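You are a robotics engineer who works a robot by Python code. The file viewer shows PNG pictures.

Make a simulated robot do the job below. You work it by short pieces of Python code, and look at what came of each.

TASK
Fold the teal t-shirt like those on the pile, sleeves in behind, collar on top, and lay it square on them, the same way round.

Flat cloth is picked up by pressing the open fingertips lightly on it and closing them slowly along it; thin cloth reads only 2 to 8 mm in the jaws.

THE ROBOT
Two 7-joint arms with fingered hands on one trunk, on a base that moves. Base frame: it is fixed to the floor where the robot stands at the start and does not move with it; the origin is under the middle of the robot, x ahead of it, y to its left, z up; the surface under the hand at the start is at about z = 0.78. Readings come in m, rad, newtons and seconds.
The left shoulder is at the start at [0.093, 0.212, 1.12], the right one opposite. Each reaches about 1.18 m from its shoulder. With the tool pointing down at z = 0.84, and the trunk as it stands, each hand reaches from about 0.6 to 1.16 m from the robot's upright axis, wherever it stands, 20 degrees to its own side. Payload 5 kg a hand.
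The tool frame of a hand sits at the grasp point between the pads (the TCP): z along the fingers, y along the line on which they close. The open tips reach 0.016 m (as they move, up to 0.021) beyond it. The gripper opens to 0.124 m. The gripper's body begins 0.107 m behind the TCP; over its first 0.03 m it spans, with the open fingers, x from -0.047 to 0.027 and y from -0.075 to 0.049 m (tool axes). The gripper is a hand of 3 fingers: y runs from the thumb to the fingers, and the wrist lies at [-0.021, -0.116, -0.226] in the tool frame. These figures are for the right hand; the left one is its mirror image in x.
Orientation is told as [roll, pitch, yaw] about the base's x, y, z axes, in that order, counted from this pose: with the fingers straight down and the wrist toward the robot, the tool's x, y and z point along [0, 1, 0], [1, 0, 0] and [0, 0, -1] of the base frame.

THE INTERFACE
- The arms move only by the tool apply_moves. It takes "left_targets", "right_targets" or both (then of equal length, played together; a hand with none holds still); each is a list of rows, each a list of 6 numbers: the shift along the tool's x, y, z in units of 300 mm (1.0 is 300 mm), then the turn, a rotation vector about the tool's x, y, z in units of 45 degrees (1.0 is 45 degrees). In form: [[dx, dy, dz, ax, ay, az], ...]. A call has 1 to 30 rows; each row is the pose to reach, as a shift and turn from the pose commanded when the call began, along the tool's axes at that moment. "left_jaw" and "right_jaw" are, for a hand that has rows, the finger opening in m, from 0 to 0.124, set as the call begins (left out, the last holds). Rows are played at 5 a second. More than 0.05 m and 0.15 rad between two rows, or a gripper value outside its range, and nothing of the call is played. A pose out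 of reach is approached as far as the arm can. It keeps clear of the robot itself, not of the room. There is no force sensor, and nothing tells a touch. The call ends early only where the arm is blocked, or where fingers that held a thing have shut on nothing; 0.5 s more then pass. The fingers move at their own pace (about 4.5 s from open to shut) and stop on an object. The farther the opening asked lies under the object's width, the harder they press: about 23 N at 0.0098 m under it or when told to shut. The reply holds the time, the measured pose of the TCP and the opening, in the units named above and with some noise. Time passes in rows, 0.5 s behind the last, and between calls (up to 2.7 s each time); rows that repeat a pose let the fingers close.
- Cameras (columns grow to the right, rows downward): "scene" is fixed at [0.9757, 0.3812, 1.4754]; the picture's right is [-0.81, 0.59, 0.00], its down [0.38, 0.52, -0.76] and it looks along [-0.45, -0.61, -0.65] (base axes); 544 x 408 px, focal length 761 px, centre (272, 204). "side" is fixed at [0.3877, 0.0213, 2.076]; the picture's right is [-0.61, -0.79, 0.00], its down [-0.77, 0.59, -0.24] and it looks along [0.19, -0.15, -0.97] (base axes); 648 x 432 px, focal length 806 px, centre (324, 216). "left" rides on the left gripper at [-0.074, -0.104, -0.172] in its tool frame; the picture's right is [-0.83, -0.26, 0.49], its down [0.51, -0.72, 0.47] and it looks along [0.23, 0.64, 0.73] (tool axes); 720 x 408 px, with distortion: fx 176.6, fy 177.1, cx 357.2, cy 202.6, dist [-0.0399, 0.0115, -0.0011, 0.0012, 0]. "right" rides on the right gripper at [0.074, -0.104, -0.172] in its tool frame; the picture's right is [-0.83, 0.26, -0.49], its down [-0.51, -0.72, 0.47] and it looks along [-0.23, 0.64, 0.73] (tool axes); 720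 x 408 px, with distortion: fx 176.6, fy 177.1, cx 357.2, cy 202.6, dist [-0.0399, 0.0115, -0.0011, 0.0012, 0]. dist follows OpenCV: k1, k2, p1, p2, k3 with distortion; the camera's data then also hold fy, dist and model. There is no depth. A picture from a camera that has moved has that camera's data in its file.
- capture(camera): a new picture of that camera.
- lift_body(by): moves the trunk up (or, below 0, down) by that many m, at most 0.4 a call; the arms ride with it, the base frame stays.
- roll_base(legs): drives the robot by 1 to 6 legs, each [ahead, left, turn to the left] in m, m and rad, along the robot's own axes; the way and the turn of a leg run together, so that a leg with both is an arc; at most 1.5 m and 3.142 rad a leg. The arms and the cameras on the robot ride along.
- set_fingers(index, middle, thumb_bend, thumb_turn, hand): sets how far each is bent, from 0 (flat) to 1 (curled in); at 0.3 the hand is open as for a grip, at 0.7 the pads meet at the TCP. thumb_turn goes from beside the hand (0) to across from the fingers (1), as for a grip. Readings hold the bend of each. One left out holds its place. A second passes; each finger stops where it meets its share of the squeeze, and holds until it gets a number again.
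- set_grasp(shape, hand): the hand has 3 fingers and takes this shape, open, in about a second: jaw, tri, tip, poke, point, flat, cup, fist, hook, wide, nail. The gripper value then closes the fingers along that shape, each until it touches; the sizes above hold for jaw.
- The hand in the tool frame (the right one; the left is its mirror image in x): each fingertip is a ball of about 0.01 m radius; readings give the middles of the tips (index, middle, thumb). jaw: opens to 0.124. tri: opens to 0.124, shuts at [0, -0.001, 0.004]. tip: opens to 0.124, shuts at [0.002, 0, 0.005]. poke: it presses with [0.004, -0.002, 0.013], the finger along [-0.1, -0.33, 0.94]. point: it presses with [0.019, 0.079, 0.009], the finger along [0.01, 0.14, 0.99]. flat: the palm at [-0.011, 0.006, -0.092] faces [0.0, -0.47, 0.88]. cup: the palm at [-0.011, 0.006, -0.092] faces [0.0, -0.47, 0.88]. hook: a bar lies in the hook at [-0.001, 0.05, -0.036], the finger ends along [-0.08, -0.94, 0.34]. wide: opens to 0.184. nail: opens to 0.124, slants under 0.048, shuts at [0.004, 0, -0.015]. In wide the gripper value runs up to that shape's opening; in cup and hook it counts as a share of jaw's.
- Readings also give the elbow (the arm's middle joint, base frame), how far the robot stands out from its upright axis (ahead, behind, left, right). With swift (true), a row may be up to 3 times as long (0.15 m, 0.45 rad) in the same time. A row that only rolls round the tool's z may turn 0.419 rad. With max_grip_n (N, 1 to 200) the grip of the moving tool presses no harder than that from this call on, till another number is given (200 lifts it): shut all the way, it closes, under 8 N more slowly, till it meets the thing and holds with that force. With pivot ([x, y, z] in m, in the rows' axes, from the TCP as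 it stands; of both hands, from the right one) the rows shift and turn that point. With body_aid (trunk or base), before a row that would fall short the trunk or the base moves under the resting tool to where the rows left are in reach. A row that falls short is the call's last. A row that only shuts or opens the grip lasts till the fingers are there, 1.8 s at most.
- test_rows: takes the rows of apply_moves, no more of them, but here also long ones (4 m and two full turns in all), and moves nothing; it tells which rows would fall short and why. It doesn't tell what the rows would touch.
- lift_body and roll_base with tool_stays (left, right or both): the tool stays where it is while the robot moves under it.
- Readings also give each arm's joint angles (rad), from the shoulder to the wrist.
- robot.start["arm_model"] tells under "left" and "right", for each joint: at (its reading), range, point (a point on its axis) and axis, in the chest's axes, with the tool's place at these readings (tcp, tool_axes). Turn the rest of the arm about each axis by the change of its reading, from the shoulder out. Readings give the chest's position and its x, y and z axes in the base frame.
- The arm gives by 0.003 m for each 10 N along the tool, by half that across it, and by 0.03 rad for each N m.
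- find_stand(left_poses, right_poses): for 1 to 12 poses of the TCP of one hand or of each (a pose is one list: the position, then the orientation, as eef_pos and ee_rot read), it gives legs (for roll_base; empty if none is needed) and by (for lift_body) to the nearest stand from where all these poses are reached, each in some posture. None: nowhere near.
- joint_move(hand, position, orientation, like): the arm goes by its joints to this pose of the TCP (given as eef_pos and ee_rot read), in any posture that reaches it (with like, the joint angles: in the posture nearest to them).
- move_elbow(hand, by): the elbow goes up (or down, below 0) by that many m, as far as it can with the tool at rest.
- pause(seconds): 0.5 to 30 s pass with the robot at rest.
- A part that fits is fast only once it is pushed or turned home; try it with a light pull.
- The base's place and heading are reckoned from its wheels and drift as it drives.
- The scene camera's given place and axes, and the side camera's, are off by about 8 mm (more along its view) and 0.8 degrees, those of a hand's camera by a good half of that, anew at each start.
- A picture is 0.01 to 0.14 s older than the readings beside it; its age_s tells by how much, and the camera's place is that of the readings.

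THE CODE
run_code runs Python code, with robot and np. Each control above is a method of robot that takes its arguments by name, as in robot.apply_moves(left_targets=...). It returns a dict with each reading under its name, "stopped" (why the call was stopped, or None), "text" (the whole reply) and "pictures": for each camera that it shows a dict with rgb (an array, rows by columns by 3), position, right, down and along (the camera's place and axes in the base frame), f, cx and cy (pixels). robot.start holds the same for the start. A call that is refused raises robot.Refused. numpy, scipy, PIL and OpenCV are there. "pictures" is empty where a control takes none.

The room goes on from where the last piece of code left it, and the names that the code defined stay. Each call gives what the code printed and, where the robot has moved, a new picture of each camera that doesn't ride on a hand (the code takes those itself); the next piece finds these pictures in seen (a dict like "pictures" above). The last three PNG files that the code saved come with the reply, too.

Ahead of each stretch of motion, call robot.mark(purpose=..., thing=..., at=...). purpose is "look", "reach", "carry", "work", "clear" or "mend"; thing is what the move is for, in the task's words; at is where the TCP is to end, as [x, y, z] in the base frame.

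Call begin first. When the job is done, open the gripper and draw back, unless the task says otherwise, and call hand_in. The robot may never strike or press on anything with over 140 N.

Request:
begin()

```text
The code runs in /workdir/runs/start0.
t: 0.0
left_eef_pos: [0.6767, 0.2192, 1.0279]
left_ee_rot: [0.005, 0.004, -0.009]
left_width: 0.1238
left_shape: jaw
left_bend: [0.3, 0.3, 0.3, 0.97]
left_fingertips: [[-0.009, 0.0705, 0.0045], [0.0156, 0.0712, 0.0048], [0.0006, -0.0721, 0.0023]]
left_joint angles: [1.871, 0.974, -0.88, 2.183, 1.096, -1.717, 0.986]
left_elbow: [0.3779, 0.592, 1.0558]
right_eef_pos: [0.7286, -0.3535, 1.0162]
right_ee_rot: [0.003, -0.003, 0.003]
right_width: 0.1238
right_shape: jaw
right_bend: [0.3, 0.3, 0.3, 0.97]
right_fingertips: [[0.0092, 0.0717, 0.004], [-0.016, 0.0715, 0.0047], [0.0005, -0.0719, 0.0017]]
right_joint angles: [1.536, 0.991, -0.456, 2.0, 1.023, -1.695, 0.609]
right_elbow: [0.333, -0.6028, 0.9821]
trunk travel left (down, up): [-0.31, 0.253]
robot x, y, heading: [-0.0032, -0.0002, 0.004]
stands out: [0.82, 0.29, 0.68, 0.7]
chest position: [0.076, -0.0, 1.1316]
chest axes: [[0.8244, 0.0, -0.5661], [0.0, 1.0, 0.0], [0.5661, 0.0, 0.8244]]
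at 0 s; pictures: scene, side
```

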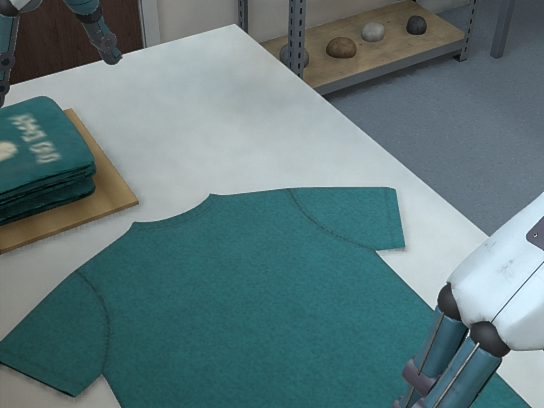

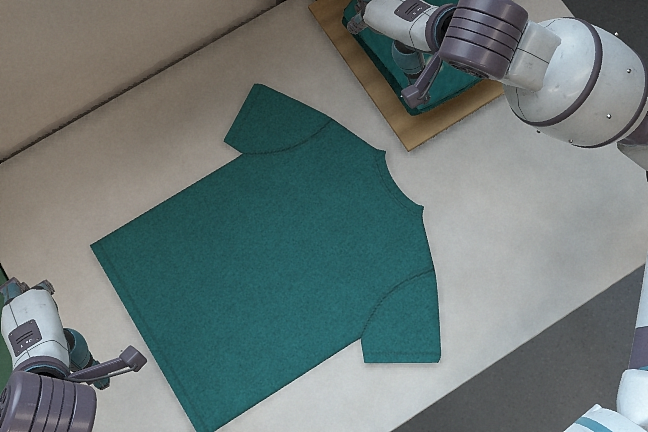

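```python
import numpy as np, cv2
from PIL import Image
print(robot.start.keys())
P={}
for c in ['scene','side','left','right']:
    r=robot.capture(camera=c)
    p=r['pictures'][c]; P[c]=p
    print(c,{k:v for k,v in p.items() if k!='rgb'})
    Image.fromarray(p['rgb']).resize((p['rgb'].shape[1]*2,p['rgb'].shape[0]*2),Image.LANCZOS).save(f'{c}0.png')
print(robot.start['arm_model'])
```

```text
dict_keys(['stopped', 'text', 't', 'left_eef_pos', 'left_ee_rot', 'left_width', 'left_shape', 'left_bend', 'left_fingertips', 'left_joint angles', 'left_elbow', 'right_eef_pos', 'right_ee_rot', 'right_width', 'right_shape', 'right_bend', 'right_fingertips', 'right_joint angles', 'right_elbow', 'trunk travel left (down, up)', 'robot x, y, heading', 'stands out', 'chest position', 'chest axes', 'pictures', 'arm_model'])
scene {'position': array([0.9757, 0.3812, 1.4754]), 'right': array([-0.8057,  0.5924,  0.    ]), 'down': array([ 0.384 ,  0.5223, -0.7614]), 'along': array([-0.451 , -0.6134, -0.6483]), 'f': 761.3, 'cx': 272.0, 'cy': 204.0, 'age_s': 0.053}
side {'position': array([0.3877, 0.0213, 2.076 ]), 'right': array([-0.6104, -0.7921,  0.    ]), 'down': array([-0.7692,  0.5927, -0.239 ]), 'along': array([ 0.1893, -0.1459, -0.971 ]), 'f': 806.1, 'cx': 324.0, 'cy': 216.0, 'age_s': 0.049}
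left {'position': array([0.5711, 0.1452, 1.1992]), 'right': array([-0.271 , -0.8257, -0.4948]), 'down': array([-0.7181,  0.5158, -0.4673]), 'along': array([ 0.641 ,  0.2287, -0.7326]), 'f': 176.6, 'cx': 357.2, 'cy': 202.6, 'fy': 177.1, 'dist': array([-0.0399,  0.0115, -0.0011,  0.0012,  0.    ]), 'model': 'radial', 'age_s': 0.034}
right {'position': array([ 0.6223, -0.2818,  1.1876]), 'right': array([ 0.2622, -0.8309,  0.4908]), 'down': array([-0.7182, -0.5077, -0.4757]), 'along': array([ 0.6445, -0.2278, -0.7299]), 'f': 176.6, 'cx': 357.2, 'cy': 202.6, 'fy': 177.1, 'dist': array([-0.0399,  0.0115, -0.0011,  0.0012,  0.    ]), 'model': 'radial', 'age_s': 0.05}
{'left': {'at': [1.87169, 0.97372, -0.8793, 2.18428, 1.09537, -1.71653, 0.98646], 'range': [[-1.15192, 2.96706], [-0.40143, 2.56563], [-2.56563, 2.56563], [0.03491, 2.51327], [-2.86234, 2.86234], [-2.00713, 2.00713], [-3.00197, 3.00197]], 'point': [[0.02, 0.1279, 0.0], [0.02, 0.2117, 0.0], [0.0971, 0.3304, 0.0239], [0.2919, 0.5918, 0.1084], [0.3211, 0.4898, 0.2084], [0.3313, 0.2406, 0.3755], [0.3834, 0.2405, 0.3579]], 'axis': [[0.0, -1.0, 0.0], [-0.2964, 0.0, 0.9551], [-0.5369, -0.827, -0.1667], [0.7321, -0.3585, -0.5793], [-0.0338, 0.8302, -0.5565], [-0.2699, -0.5437, -0.7947], [-0.9472, 0.0014, 0.3207]], 'slides': [False, False, False, False, False, False, False], 'tcp': [0.5539, 0.2193, 0.2543], 'tool_axes': [[0.0044, 1.0, 0.0085], [0.8261, -0.0084, 0.5634], [0.5634, 0.0046, -0.8261]]}, 'right': {'at': [1.53554, 0.99135, -0.45553, 2.00085, 1.02346, -1.69524, 0.60912], 'range': [[-1.15192, 2.96706], [-0.40143, 2.56563], [-2.56563, 2.56563], [0.03491, 2.51327], [-2.86234, 2.86234], [-2.00713, 2.00713], [-3.00197, 3.00197]], 'point': [[0.02, -0.128, 0.0], [0.02, -0.2117, 0.0], [0.0985, -0.3318, -0.0028], [0.2962, -0.6034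, 0.0225], [0.3391, -0.5468, 0.1499], [0.3796, -0.3763, 0.3937], [0.4318, -0.376, 0.3764]], 'axis': [[0.0, -1.0, 0.0], [-0.0352, 0.0, -0.9994], [0.5473, -0.8367, -0.0193], [-0.7354, -0.4918, 0.4662], [0.135, 0.5678, 0.812], [0.1842, -0.8196, 0.5425], [0.9493, 0.0052, -0.3144]], 'slides': [False, False, False, False, False, False, False], 'tcp': [0.603, -0.3537, 0.2742], 'tool_axes': [[-0.0053, 1.0, 0.0008], [0.8224, 0.0039, 0.5689], [0.5689, 0.0036, -0.8224]]}}
at 0 s; pictures: side0.png, left0.png, right0.png
```

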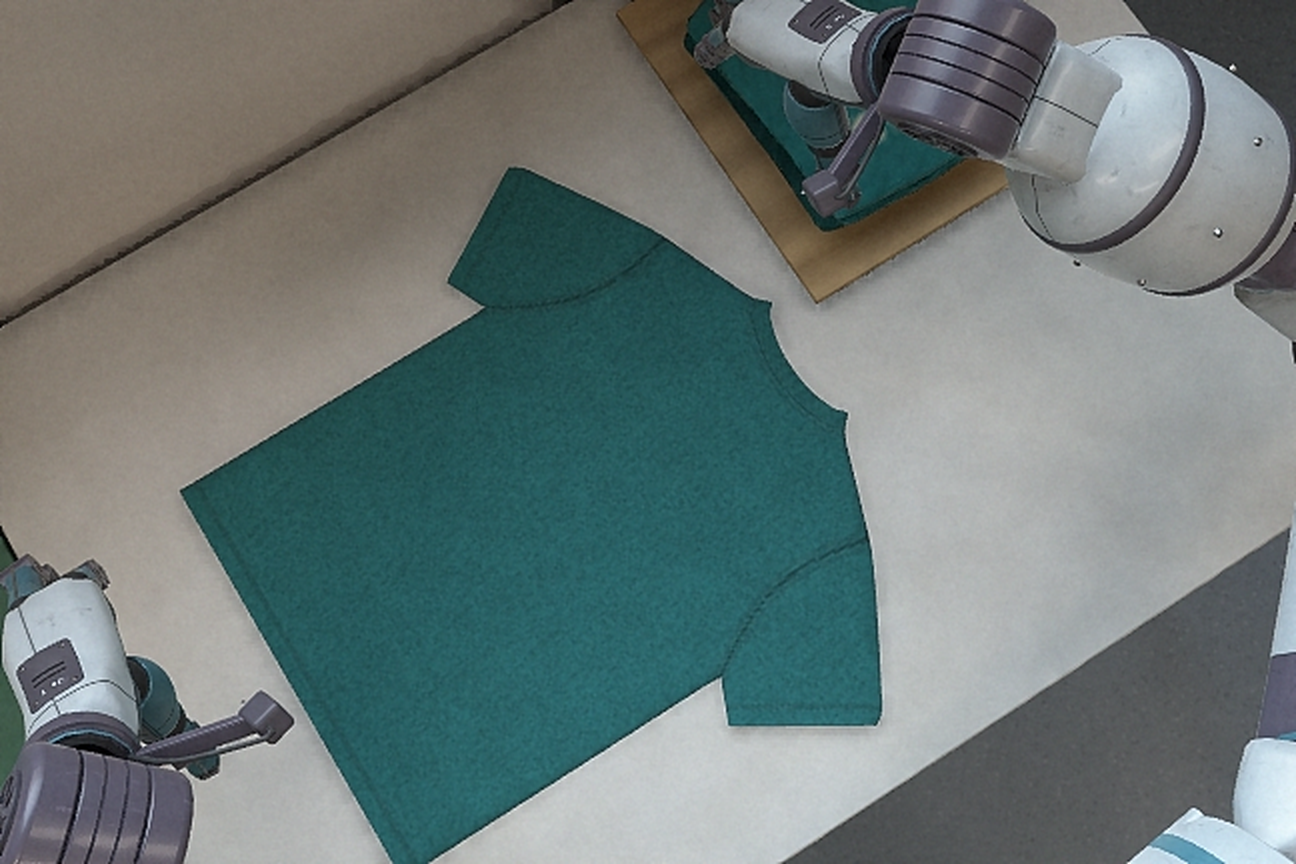

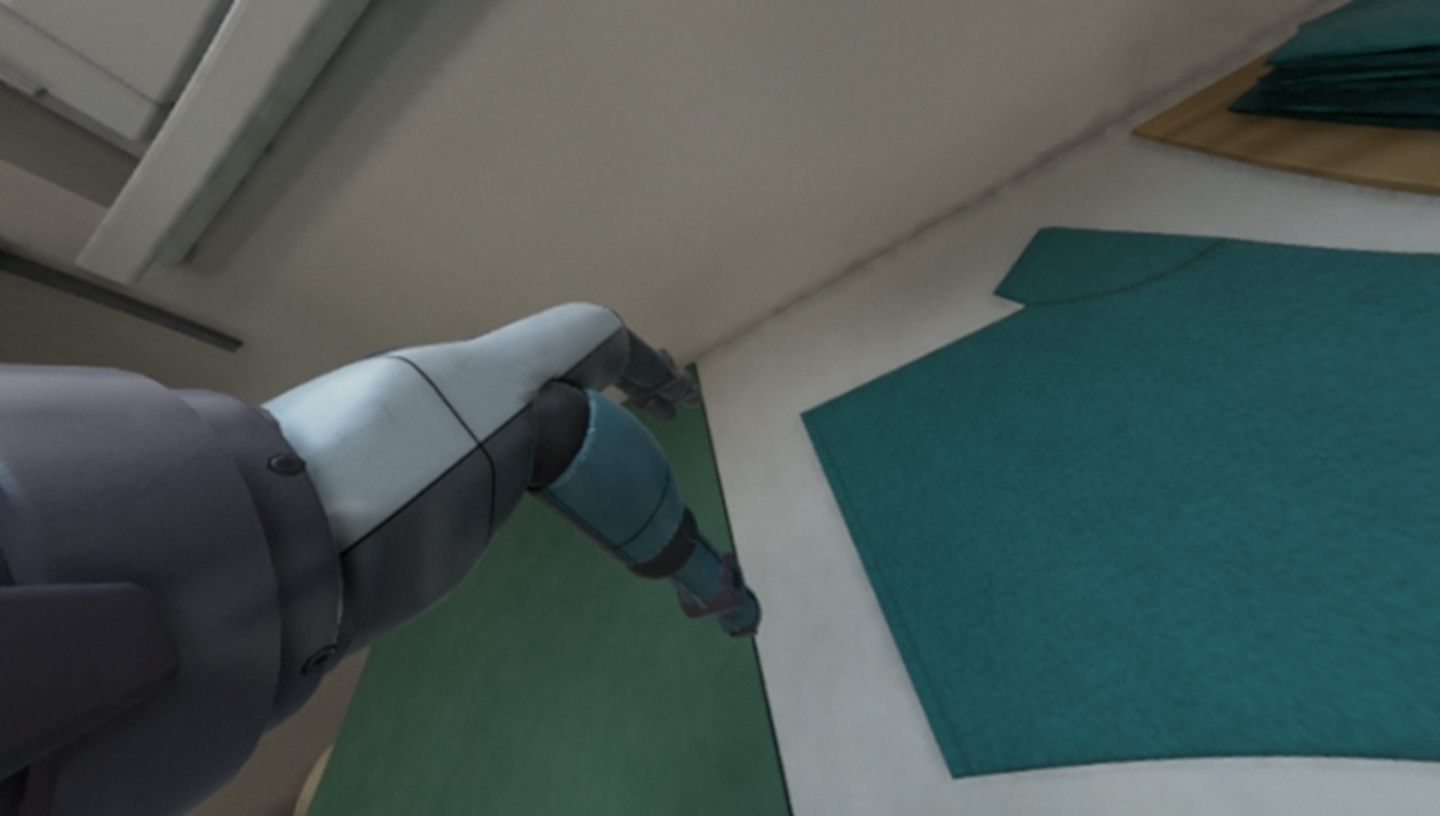

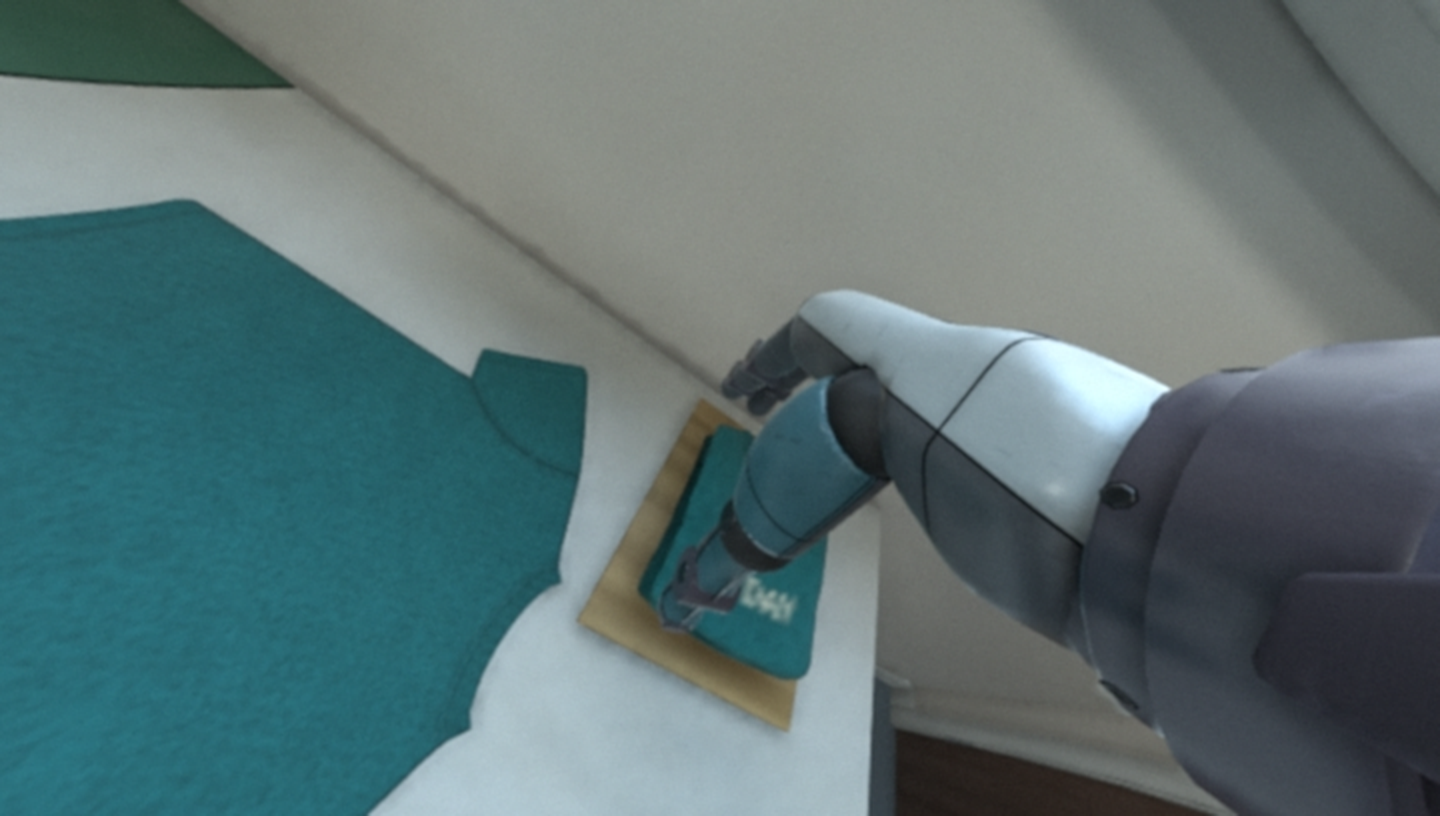

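```python
def proj(p,X):
    X=np.asarray(X,float); d=X-p['position']
    R=np.array([p['right'],p['down'],p['along']])
    c=d@R.T
    x=c[...,0]/c[...,2]; y=c[...,1]/c[...,2]
    if 'dist' in p:
        k1,k2,p1,p2,k3=p['dist']; r2=x*x+y*y
        s=1+k1*r2+k2*r2**2+k3*r2**3
        x,y=x*s+2*p1*x*y+p2*(r2+2*x*x), y*s+p1*(r2+2*y*y)+2*p2*x*y
    u=p['f']*x+p['cx']; v=p.get('fy',p['f'])*y+p['cy']
    u=np.where(c[...,2]>0.01,u,-1e4)
    return np.stack([u,v],-1)
def ray(p,u,v):
    if 'dist' in p:
        K=np.array([[p['f'],0,p['cx']],[0,p['fy'],p['cy']],[0,0,1]])
        x,y=cv2.undistortPointsIter(np.array([[[u,v]]],float),K,np.array(p['dist']),None,None,(3,100,1e-9))[0,0]
    else:
        x=(u-p['cx'])/p['f']; y=(v-p['cy'])/p['f']
    d=p['right']*x+p['down']*y+p['along']; return d/np.linalg.norm(d)
def bp(p,u,v,z=0.78):
    d=ray(p,u,v); t=(z-p['position'][2])/d[2]; return p['position']+t*d
def tri(obs):
    A=np.zeros((3,3));b=np.zeros(3)
    for p,u,v in obs:
        d=ray(p,u,v); M=np.eye(3)-np.outer(d,d); A+=M;b+=M@p['position']
    X=np.linalg.solve(A,b)
    return X,[round(float(np.linalg.norm(np.cross(X-p['position'],ray(p,u,v)))),4) for p,u,v in obs]
def top(p,z=0.78,xr=(0.25,1.15),yr=(-0.8,0.45),s=1000,grid=True):
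    # picture: up = +x, left=+y
    xs=np.arange(xr[1],xr[0],-1/s); ys=np.arange(yr[1],yr[0],-1/s)
    X,Y=np.meshgrid(xs,ys,indexing='ij')
    uv=proj(p,np.stack([X,Y,np.full_like(X,z)],-1)).astype(np.float32)
    im=cv2.remap(p['rgb'],uv[...,0],uv[...,1],cv2.INTER_CUBIC)
    im=np.ascontiguousarray(im)
    if grid:
        ov=im.copy()
        for x in np.arange(np.ceil(xr[0]*10)/10,xr[1],0.1):
            r=int(round((xr[1]-x)*s)); cv2.line(ov,(0,r),(im.shape[1],r),(255,255,0),1); cv2.putText(im,f'{x:.1f}',(2,r-2),0,0.45,(255,0,0),1);cv2.putText(ov,f'{x:.1f}',(2,r-2),0,0.45,(255,0,0),1)
        for y in np.arange(np.ceil(yr[0]*10)/10,yr[1],0.1):
            c=int(round((yr[1]-y)*s)); cv2.line(ov,(c,0),(c,im.shape[0]),(255,255,0),1); cv2.putText(im,f'{y:.1f}',(c+2,12),0,0.45,(255,0,0),1);cv2.putText(ov,f'{y:.1f}',(c+2,12),0,0.45,(255,0,0),1)
        im=cv2.addWeighted(im,0.7,ov,0.3,0)
    return im
def save(im,n): Image.fromarray(im).save(n)
def crop(p,u0,v0,u1,v1,k=4,gain=1.0):
    im=p['rgb'][v0:v1,u0:u1]
    im=np.clip(im.astype(float)*gain,0,255).astype(np.uint8)
    return cv2.resize(im,None,fx=k,fy=k,interpolation=cv2.INTER_CUBIC)
save(top(P['side']),'a.png'); save(top(P['scene']),'b.png'); save(top(P['right']),'c.png')
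```

```text
at 0 s; pictures: a.png, b.png, c.png
```

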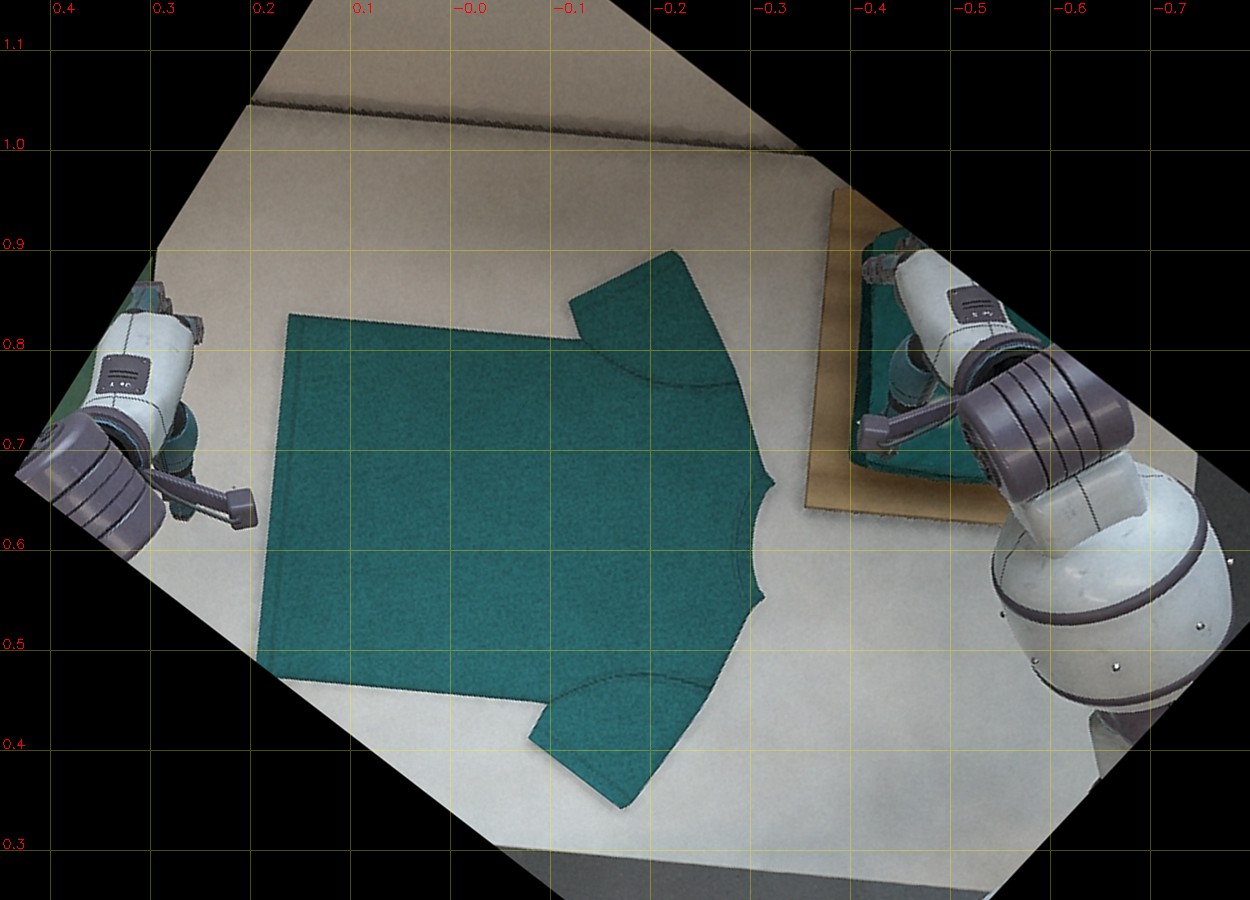

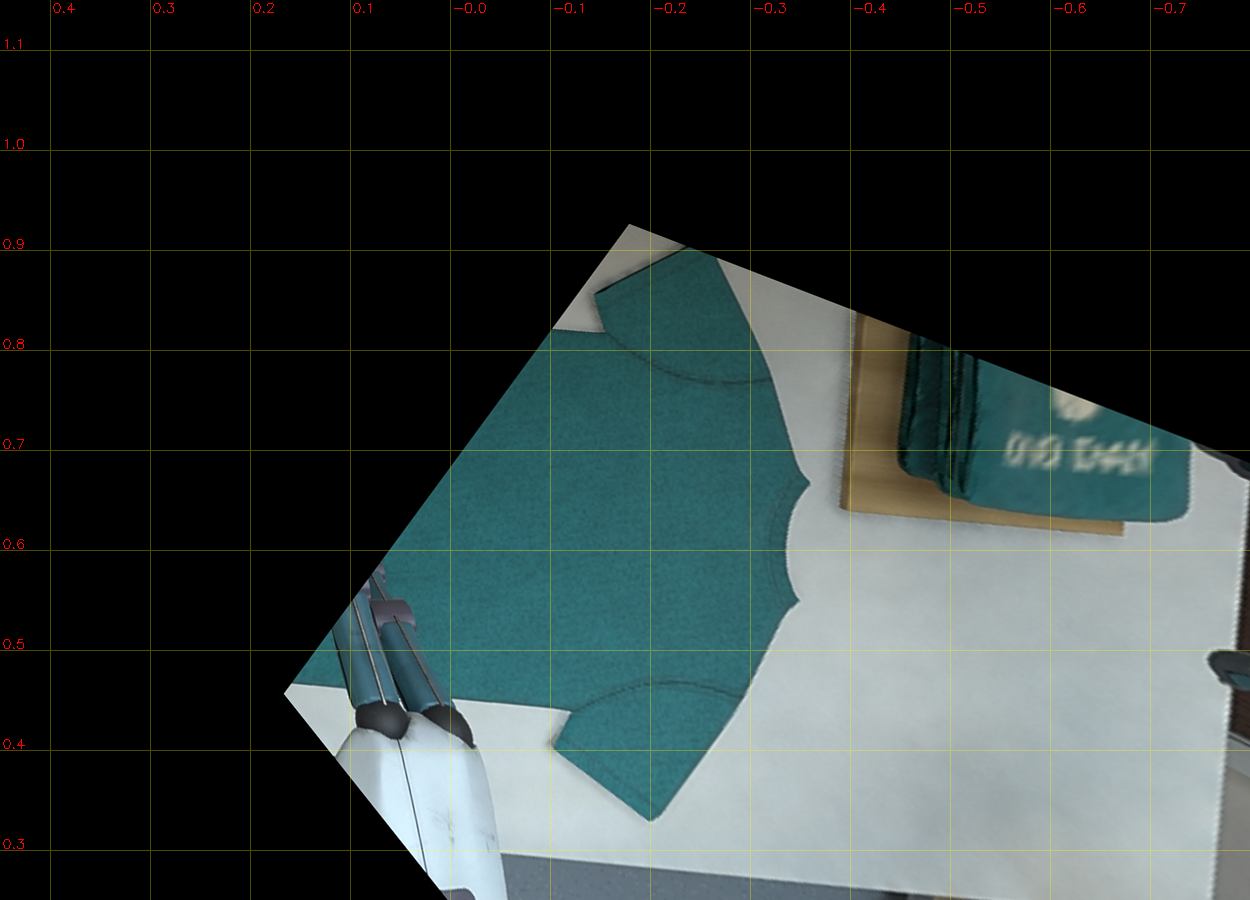

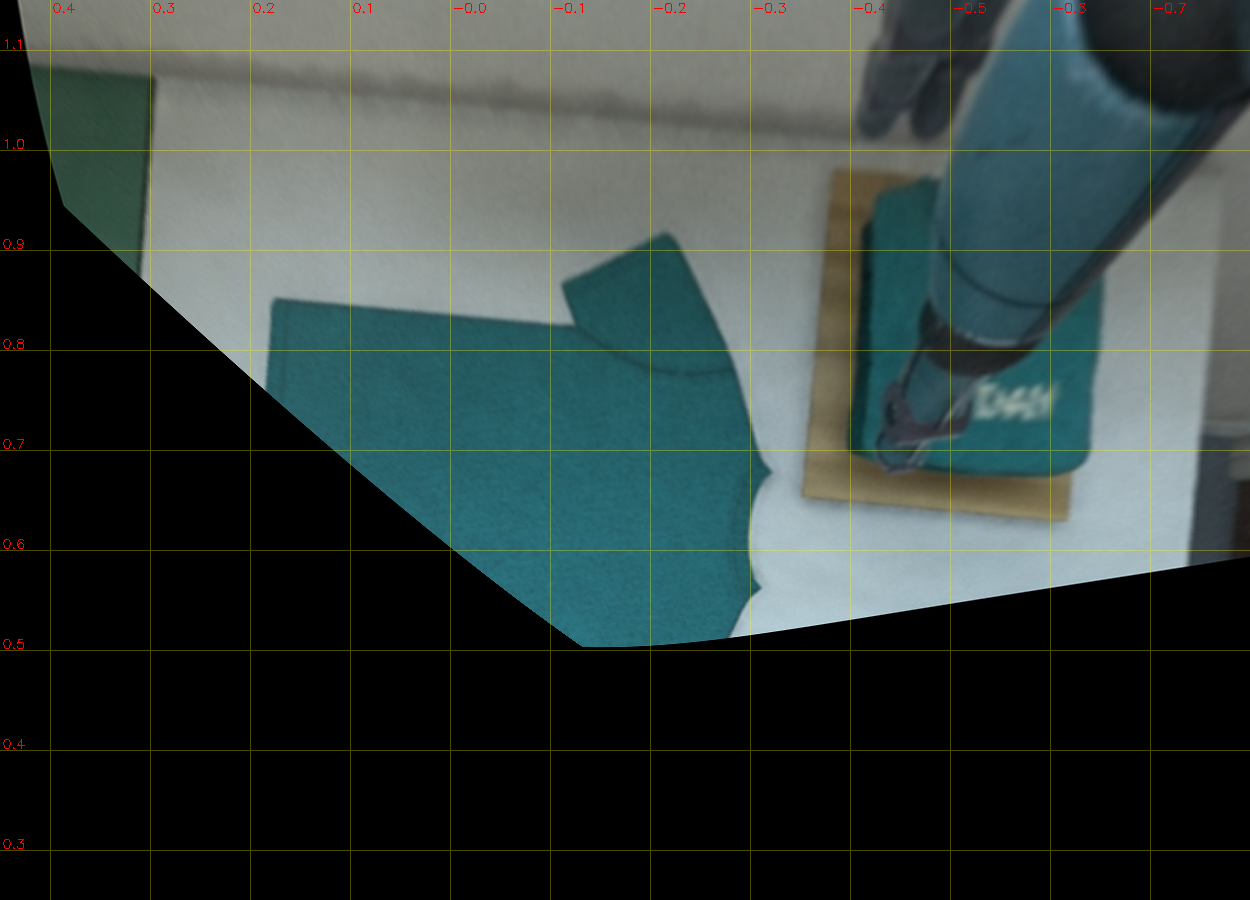

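```python
save(crop(P['scene'],0,70,180,270,6,1.3),'a.png'); save(crop(P['right'],270,180,450,380,6,1.3),'b.png'); save(crop(P['left'],540,0,720,130,7,1.5),'c.png')
```

```text
at 0 s; pictures: a.png, b.png, c.png
```

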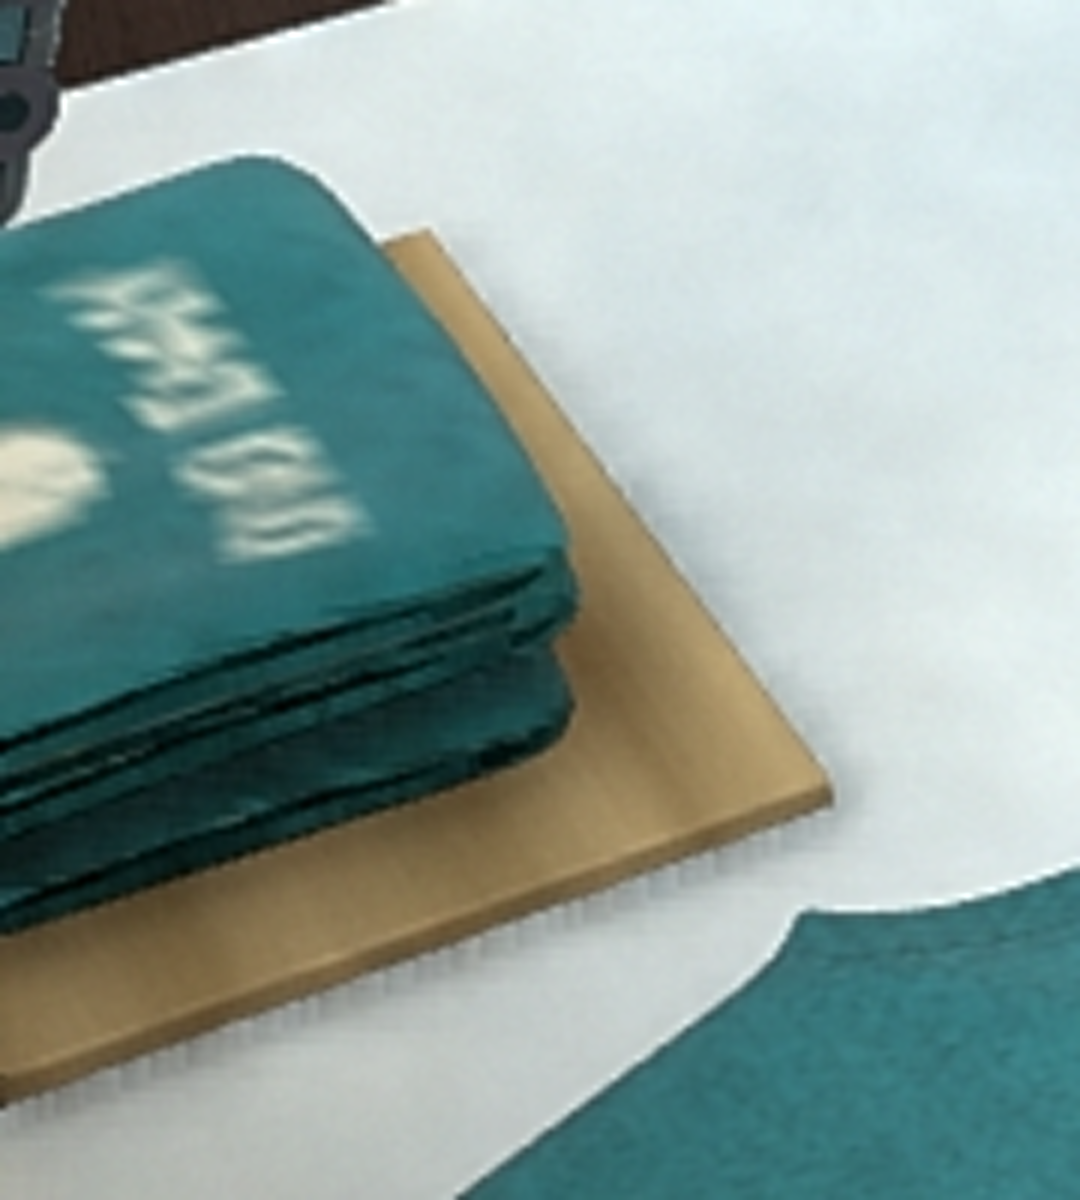

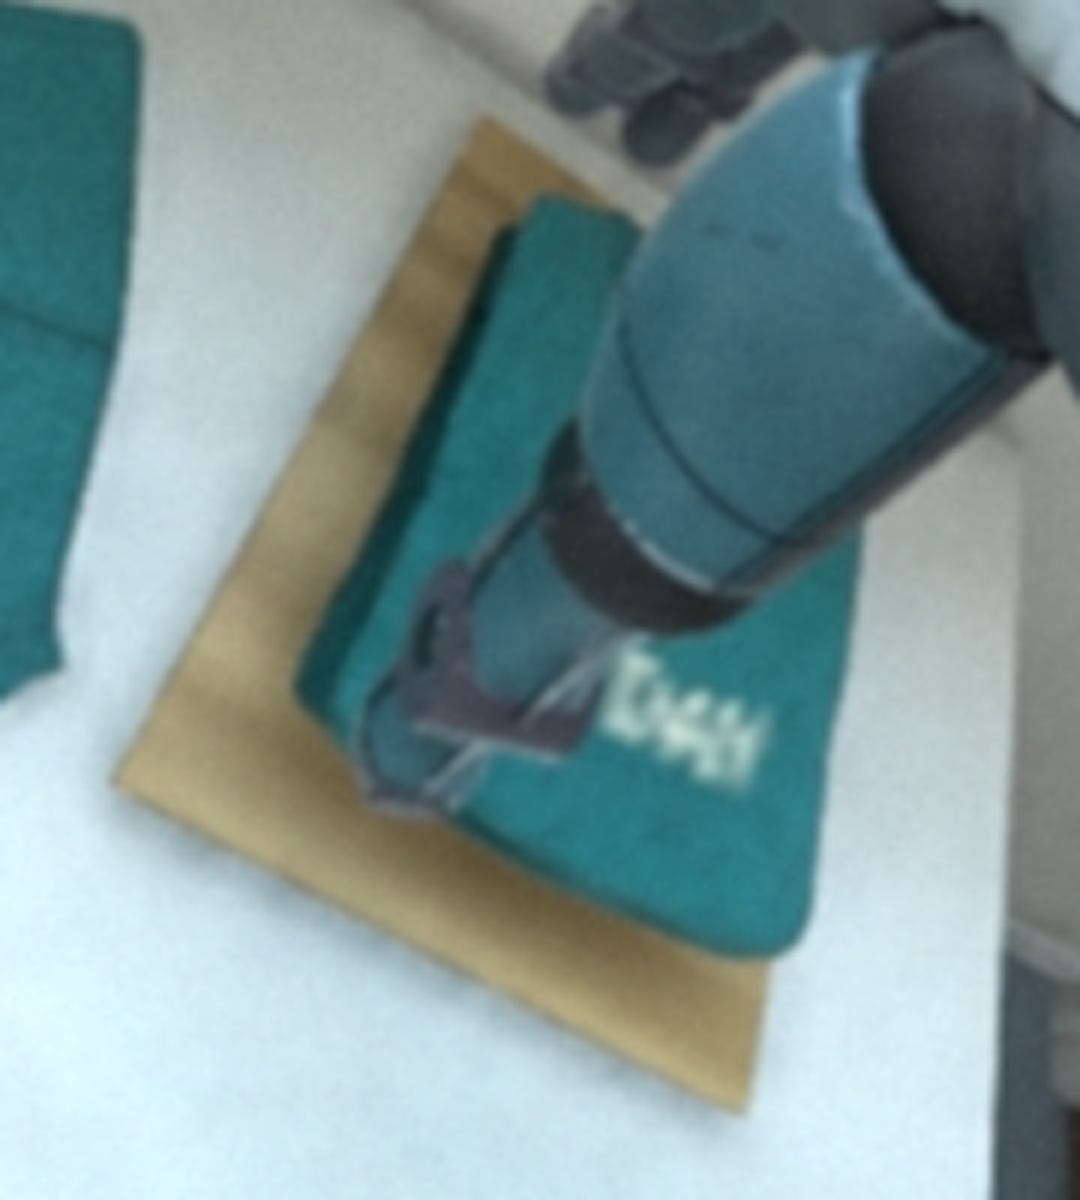

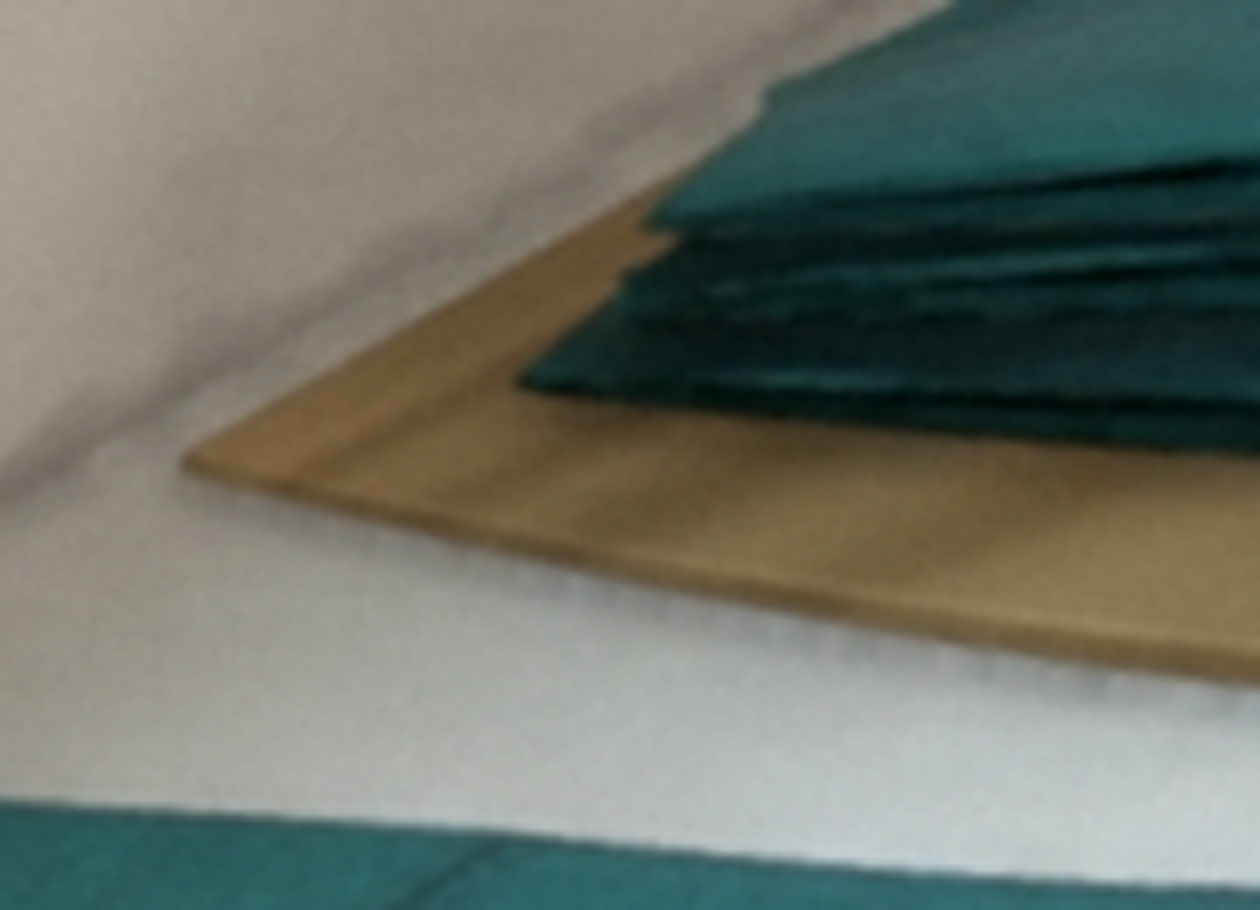

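```python
from scipy.optimize import least_squares
from scipy.spatial.transform import Rotation as Rot
h=lambda d:{k:(v[0]/2-0.25,v[1]/2-0.25) for k,v in d.items()}
obs0={'side':h(dict(A=(181,491),C=(484,307),D=(448,283),E=(515,167),F=(771,302),G=(848,413),H=(880,724),I=(729,725),J=(722,678),K=(817,303),L=(616,15))),
'scene':dict(C=(102,375),D=(76,396),F=(134,221.7),G=(210,194),H=(394,188),I=(405,248),J=(376,250),K=(138,200.5),M=(71,108)),
'left':h(dict(A=(801,413),B=(953,777),C=(1025,306),D=(993,293),E=(1043,228),L=(1133,132))),
'right':h(dict(A=(190,200),C=(472,378),D=(484,349),E=(586,368),F=(561,582),G=(470,729),K=(580,620),L=(701,400),M=(789,731)))}
tiles=[]
for c,o in obs0.items():
    for k,(u,v) in o.items():
        M=np.array([[8,0,80-8*u],[0,8,80-8*v]],float)
        t=cv2.warpAffine(P[c]['rgb'],M,(160,160),flags=cv2.INTER_CUBIC)
        t=np.clip(t*1.3,0,255).astype(np.uint8)
        cv2.drawMarker(t,(80,80),(255,0,0),cv2.MARKER_CROSS,10,1); cv2.putText(t,c+k,(2,14),0,0.5,(255,255,0),1)
        tiles.append(t)
while len(tiles)%7: tiles.append(np.zeros_like(tiles[0]))
save(np.vstack([np.hstack(tiles[i:i+7]) for i in range(0,len(tiles),7)]),'a.png')
def adj(p,d):
    q=dict(p); R=Rot.from_rotvec(d[3:6]).as_matrix()
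    q['position']=p['position']+d[:3]
    for k in ('right','down','along'): q[k]=R@p[k]
    return q
names=sorted({k for o in obs0.values() for k in o}); cams=list(obs0)
def res(x):
    r=[];z=x[0];zb=x[1]
    for i,c in enumerate(cams):
        d=x[2+6*i:8+6*i]; q=adj(P[c],d)
        sp,sr=(0.006,0.010) if c in('side','scene') else (0.004,0.007)
        r+=list(d[:3]/sp)+list(d[3:]/sr)
        for k,uv in obs0[c].items():
            j=names.index(k); X=[*x[26+2*j:28+2*j], z+(zb if k in 'KLM' else 0)]
            r+=list((proj(q,X)-uv)/(0.7 if k not in 'EH' else 2))
    return np.array(r)
x0=np.r_[0.78,0.005,np.zeros(24)]
for k in names:
    c=[c for c in cams if k in obs0[c]][0]; x0=np.r_[x0,bp(P[c],*obs0[c][k])[:2]]
s=least_squares(res,x0,x_scale=0.01); x=s.x
print(x[:2],s.cost, np.sqrt(np.diag(np.linalg.inv(s.jac.T@s.jac)))[:2])
for i,c in enumerate(cams): print(c,x[2+6*i:8+6*i].round(4))
for j,k in enumerate(names): print(k,x[26+2*j:28+2*j].round(4))
```

```text
[0.78348949 0.00314714] 19.13274524749511 [0.00476363 0.00170729]
side [ 0.0009  0.0023  0.0036 -0.0006 -0.0069 -0.0015]
scene [-0.0003 -0.0026 -0.0086  0.0152 -0.0037 -0.0044]
left [-0.0007  0.0001  0.0057 -0.0118 -0.0057  0.006 ]
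right [ 0.0004  0.     -0.0035 -0.0054  0.0024 -0.0019]
A [0.8457 0.1619]
B [0.4852 0.1968]
C [ 0.8228 -0.1293]
D [ 0.8583 -0.1193]
E [ 0.9094 -0.2248]
F [ 0.6766 -0.3239]
G [ 0.5627 -0.3131]
H [ 0.3495 -0.1718]
I [ 0.4215 -0.0763]
J [ 0.454  -0.0952]
K [ 0.6528 -0.3546]
L [ 0.9681 -0.3829]
M [ 0.6289 -0.6137]
at 0 s; pictures: a.png
```

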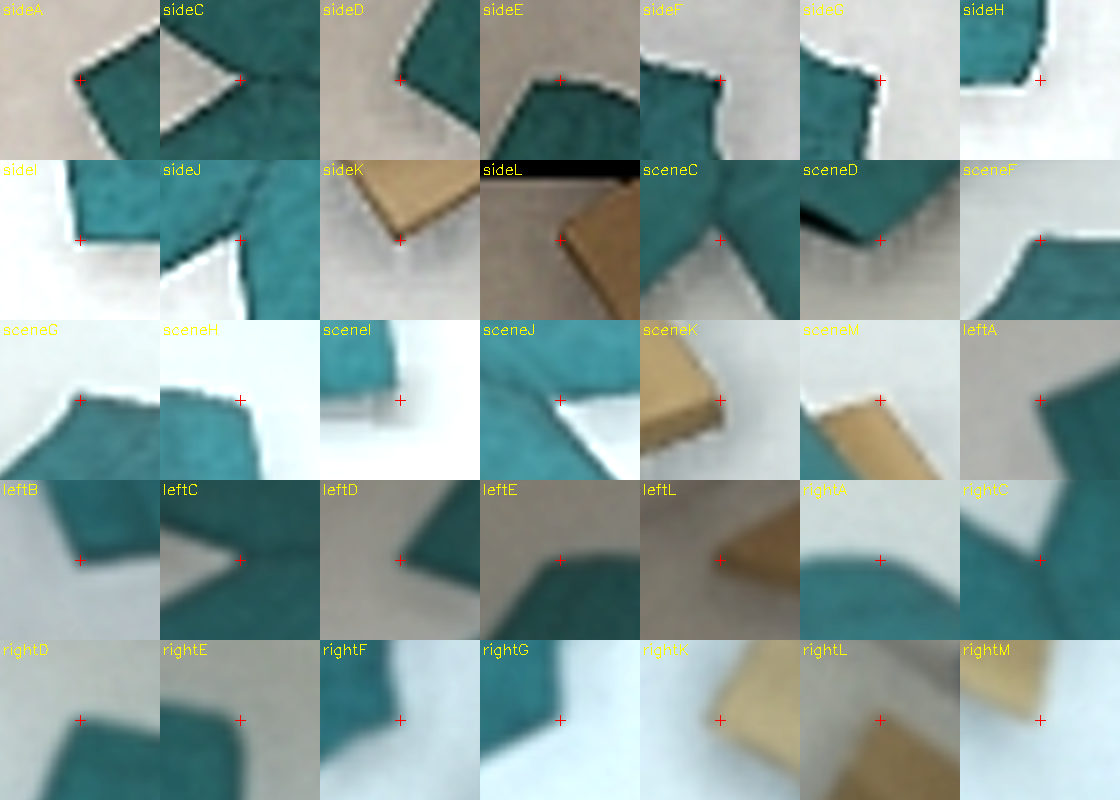

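```python
CAL={c:x[2+6*i:8+6*i].copy() for i,c in enumerate(cams)}
PT={k:x[26+2*j:28+2*j].copy() for j,k in enumerate(names)}
Q={c:adj(P[c],CAL[c]) for c in cams}
ims=[top(Q[c],z=z,xr=(0.6,1.0),yr=(-0.66,-0.34),s=1200) for z in (0.825,0.84) for c in ('scene','right','side')]
save(np.vstack([np.hstack(ims[:3]),np.hstack(ims[3:])]),'a.png')
print('text end',tri([(Q['scene'],20,119.5),(Q['right'],270+750/6,180+745/6)]))
print('corner',tri([(Q['scene'],45,96),(Q['right'],270+790/6,180+945/6)]))
O=(PT['A']+PT['B'])/2; N=(PT['F']+PT['G'])/2
U=(N-O)/np.linalg.norm(N-O); V=np.array([-U[1],U[0]]); TH=np.arctan2(V[1],V[0])
print(O,U,V,np.degrees(TH))
def W(u,v,z): return np.r_[O+u*U+v*V,z]
def UV(p): d=np.asarray(p)[:2]-O; return np.array([d@U,d@V])
for k in PT: print(k,UV(PT[k]).round(3))
Lp=[[*W(0.025,0.16,0.80),0,0,TH],[*W(0.025,0.0,0.81),0,-0.5,TH],[*W(0.025,-0.16,0.80),0,0,TH],[*W(0.025,0.0,0.81),0,0.3,TH]]
Rp=[[*W(0.355,0.245,0.80),0,0,TH],[*W(0.355,-0.08,0.81),0,-0.5,TH],[*W(0.355,-0.245,0.80),0,0,TH],[*W(0.355,0.08,0.81),0,0.3,TH]]
for sl in (slice(0,2),slice(2,4),slice(0,4)):
    r=robot.find_stand(left_poses=[list(map(float,p)) for p in Lp[sl]],right_poses=[list(map(float,p)) for p in Rp[sl]]); print(r['text'])
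```

```text
text end (array([ 0.72849949, -0.55083886,  0.84195475]), [0.0011, 0.0011])
corner (array([ 0.67538105, -0.57786724,  0.84496294]), [0.0016, 0.0016])
[0.66544556 0.17935789] [-0.09155815 -0.99579973] [ 0.99579973 -0.09155815] -5.253252739846685
A [0.001 0.181]
B [-0.001 -0.181]
C [0.293 0.185]
D [0.28  0.219]
E [0.38 0.28]
F [0.5   0.057]
G [ 0.5   -0.057]
H [ 0.379 -0.282]
I [ 0.277 -0.22 ]
J [ 0.293 -0.185]
K [0.533 0.036]
L [0.532 0.353]
M [0.793 0.036]
legs: []
by: 0.1
legs: []
by: 0.2
legs: [[0.075, -0.075, 0.0]]
by: 0.2
at 0 s; pictures: scene, side, a.png
```

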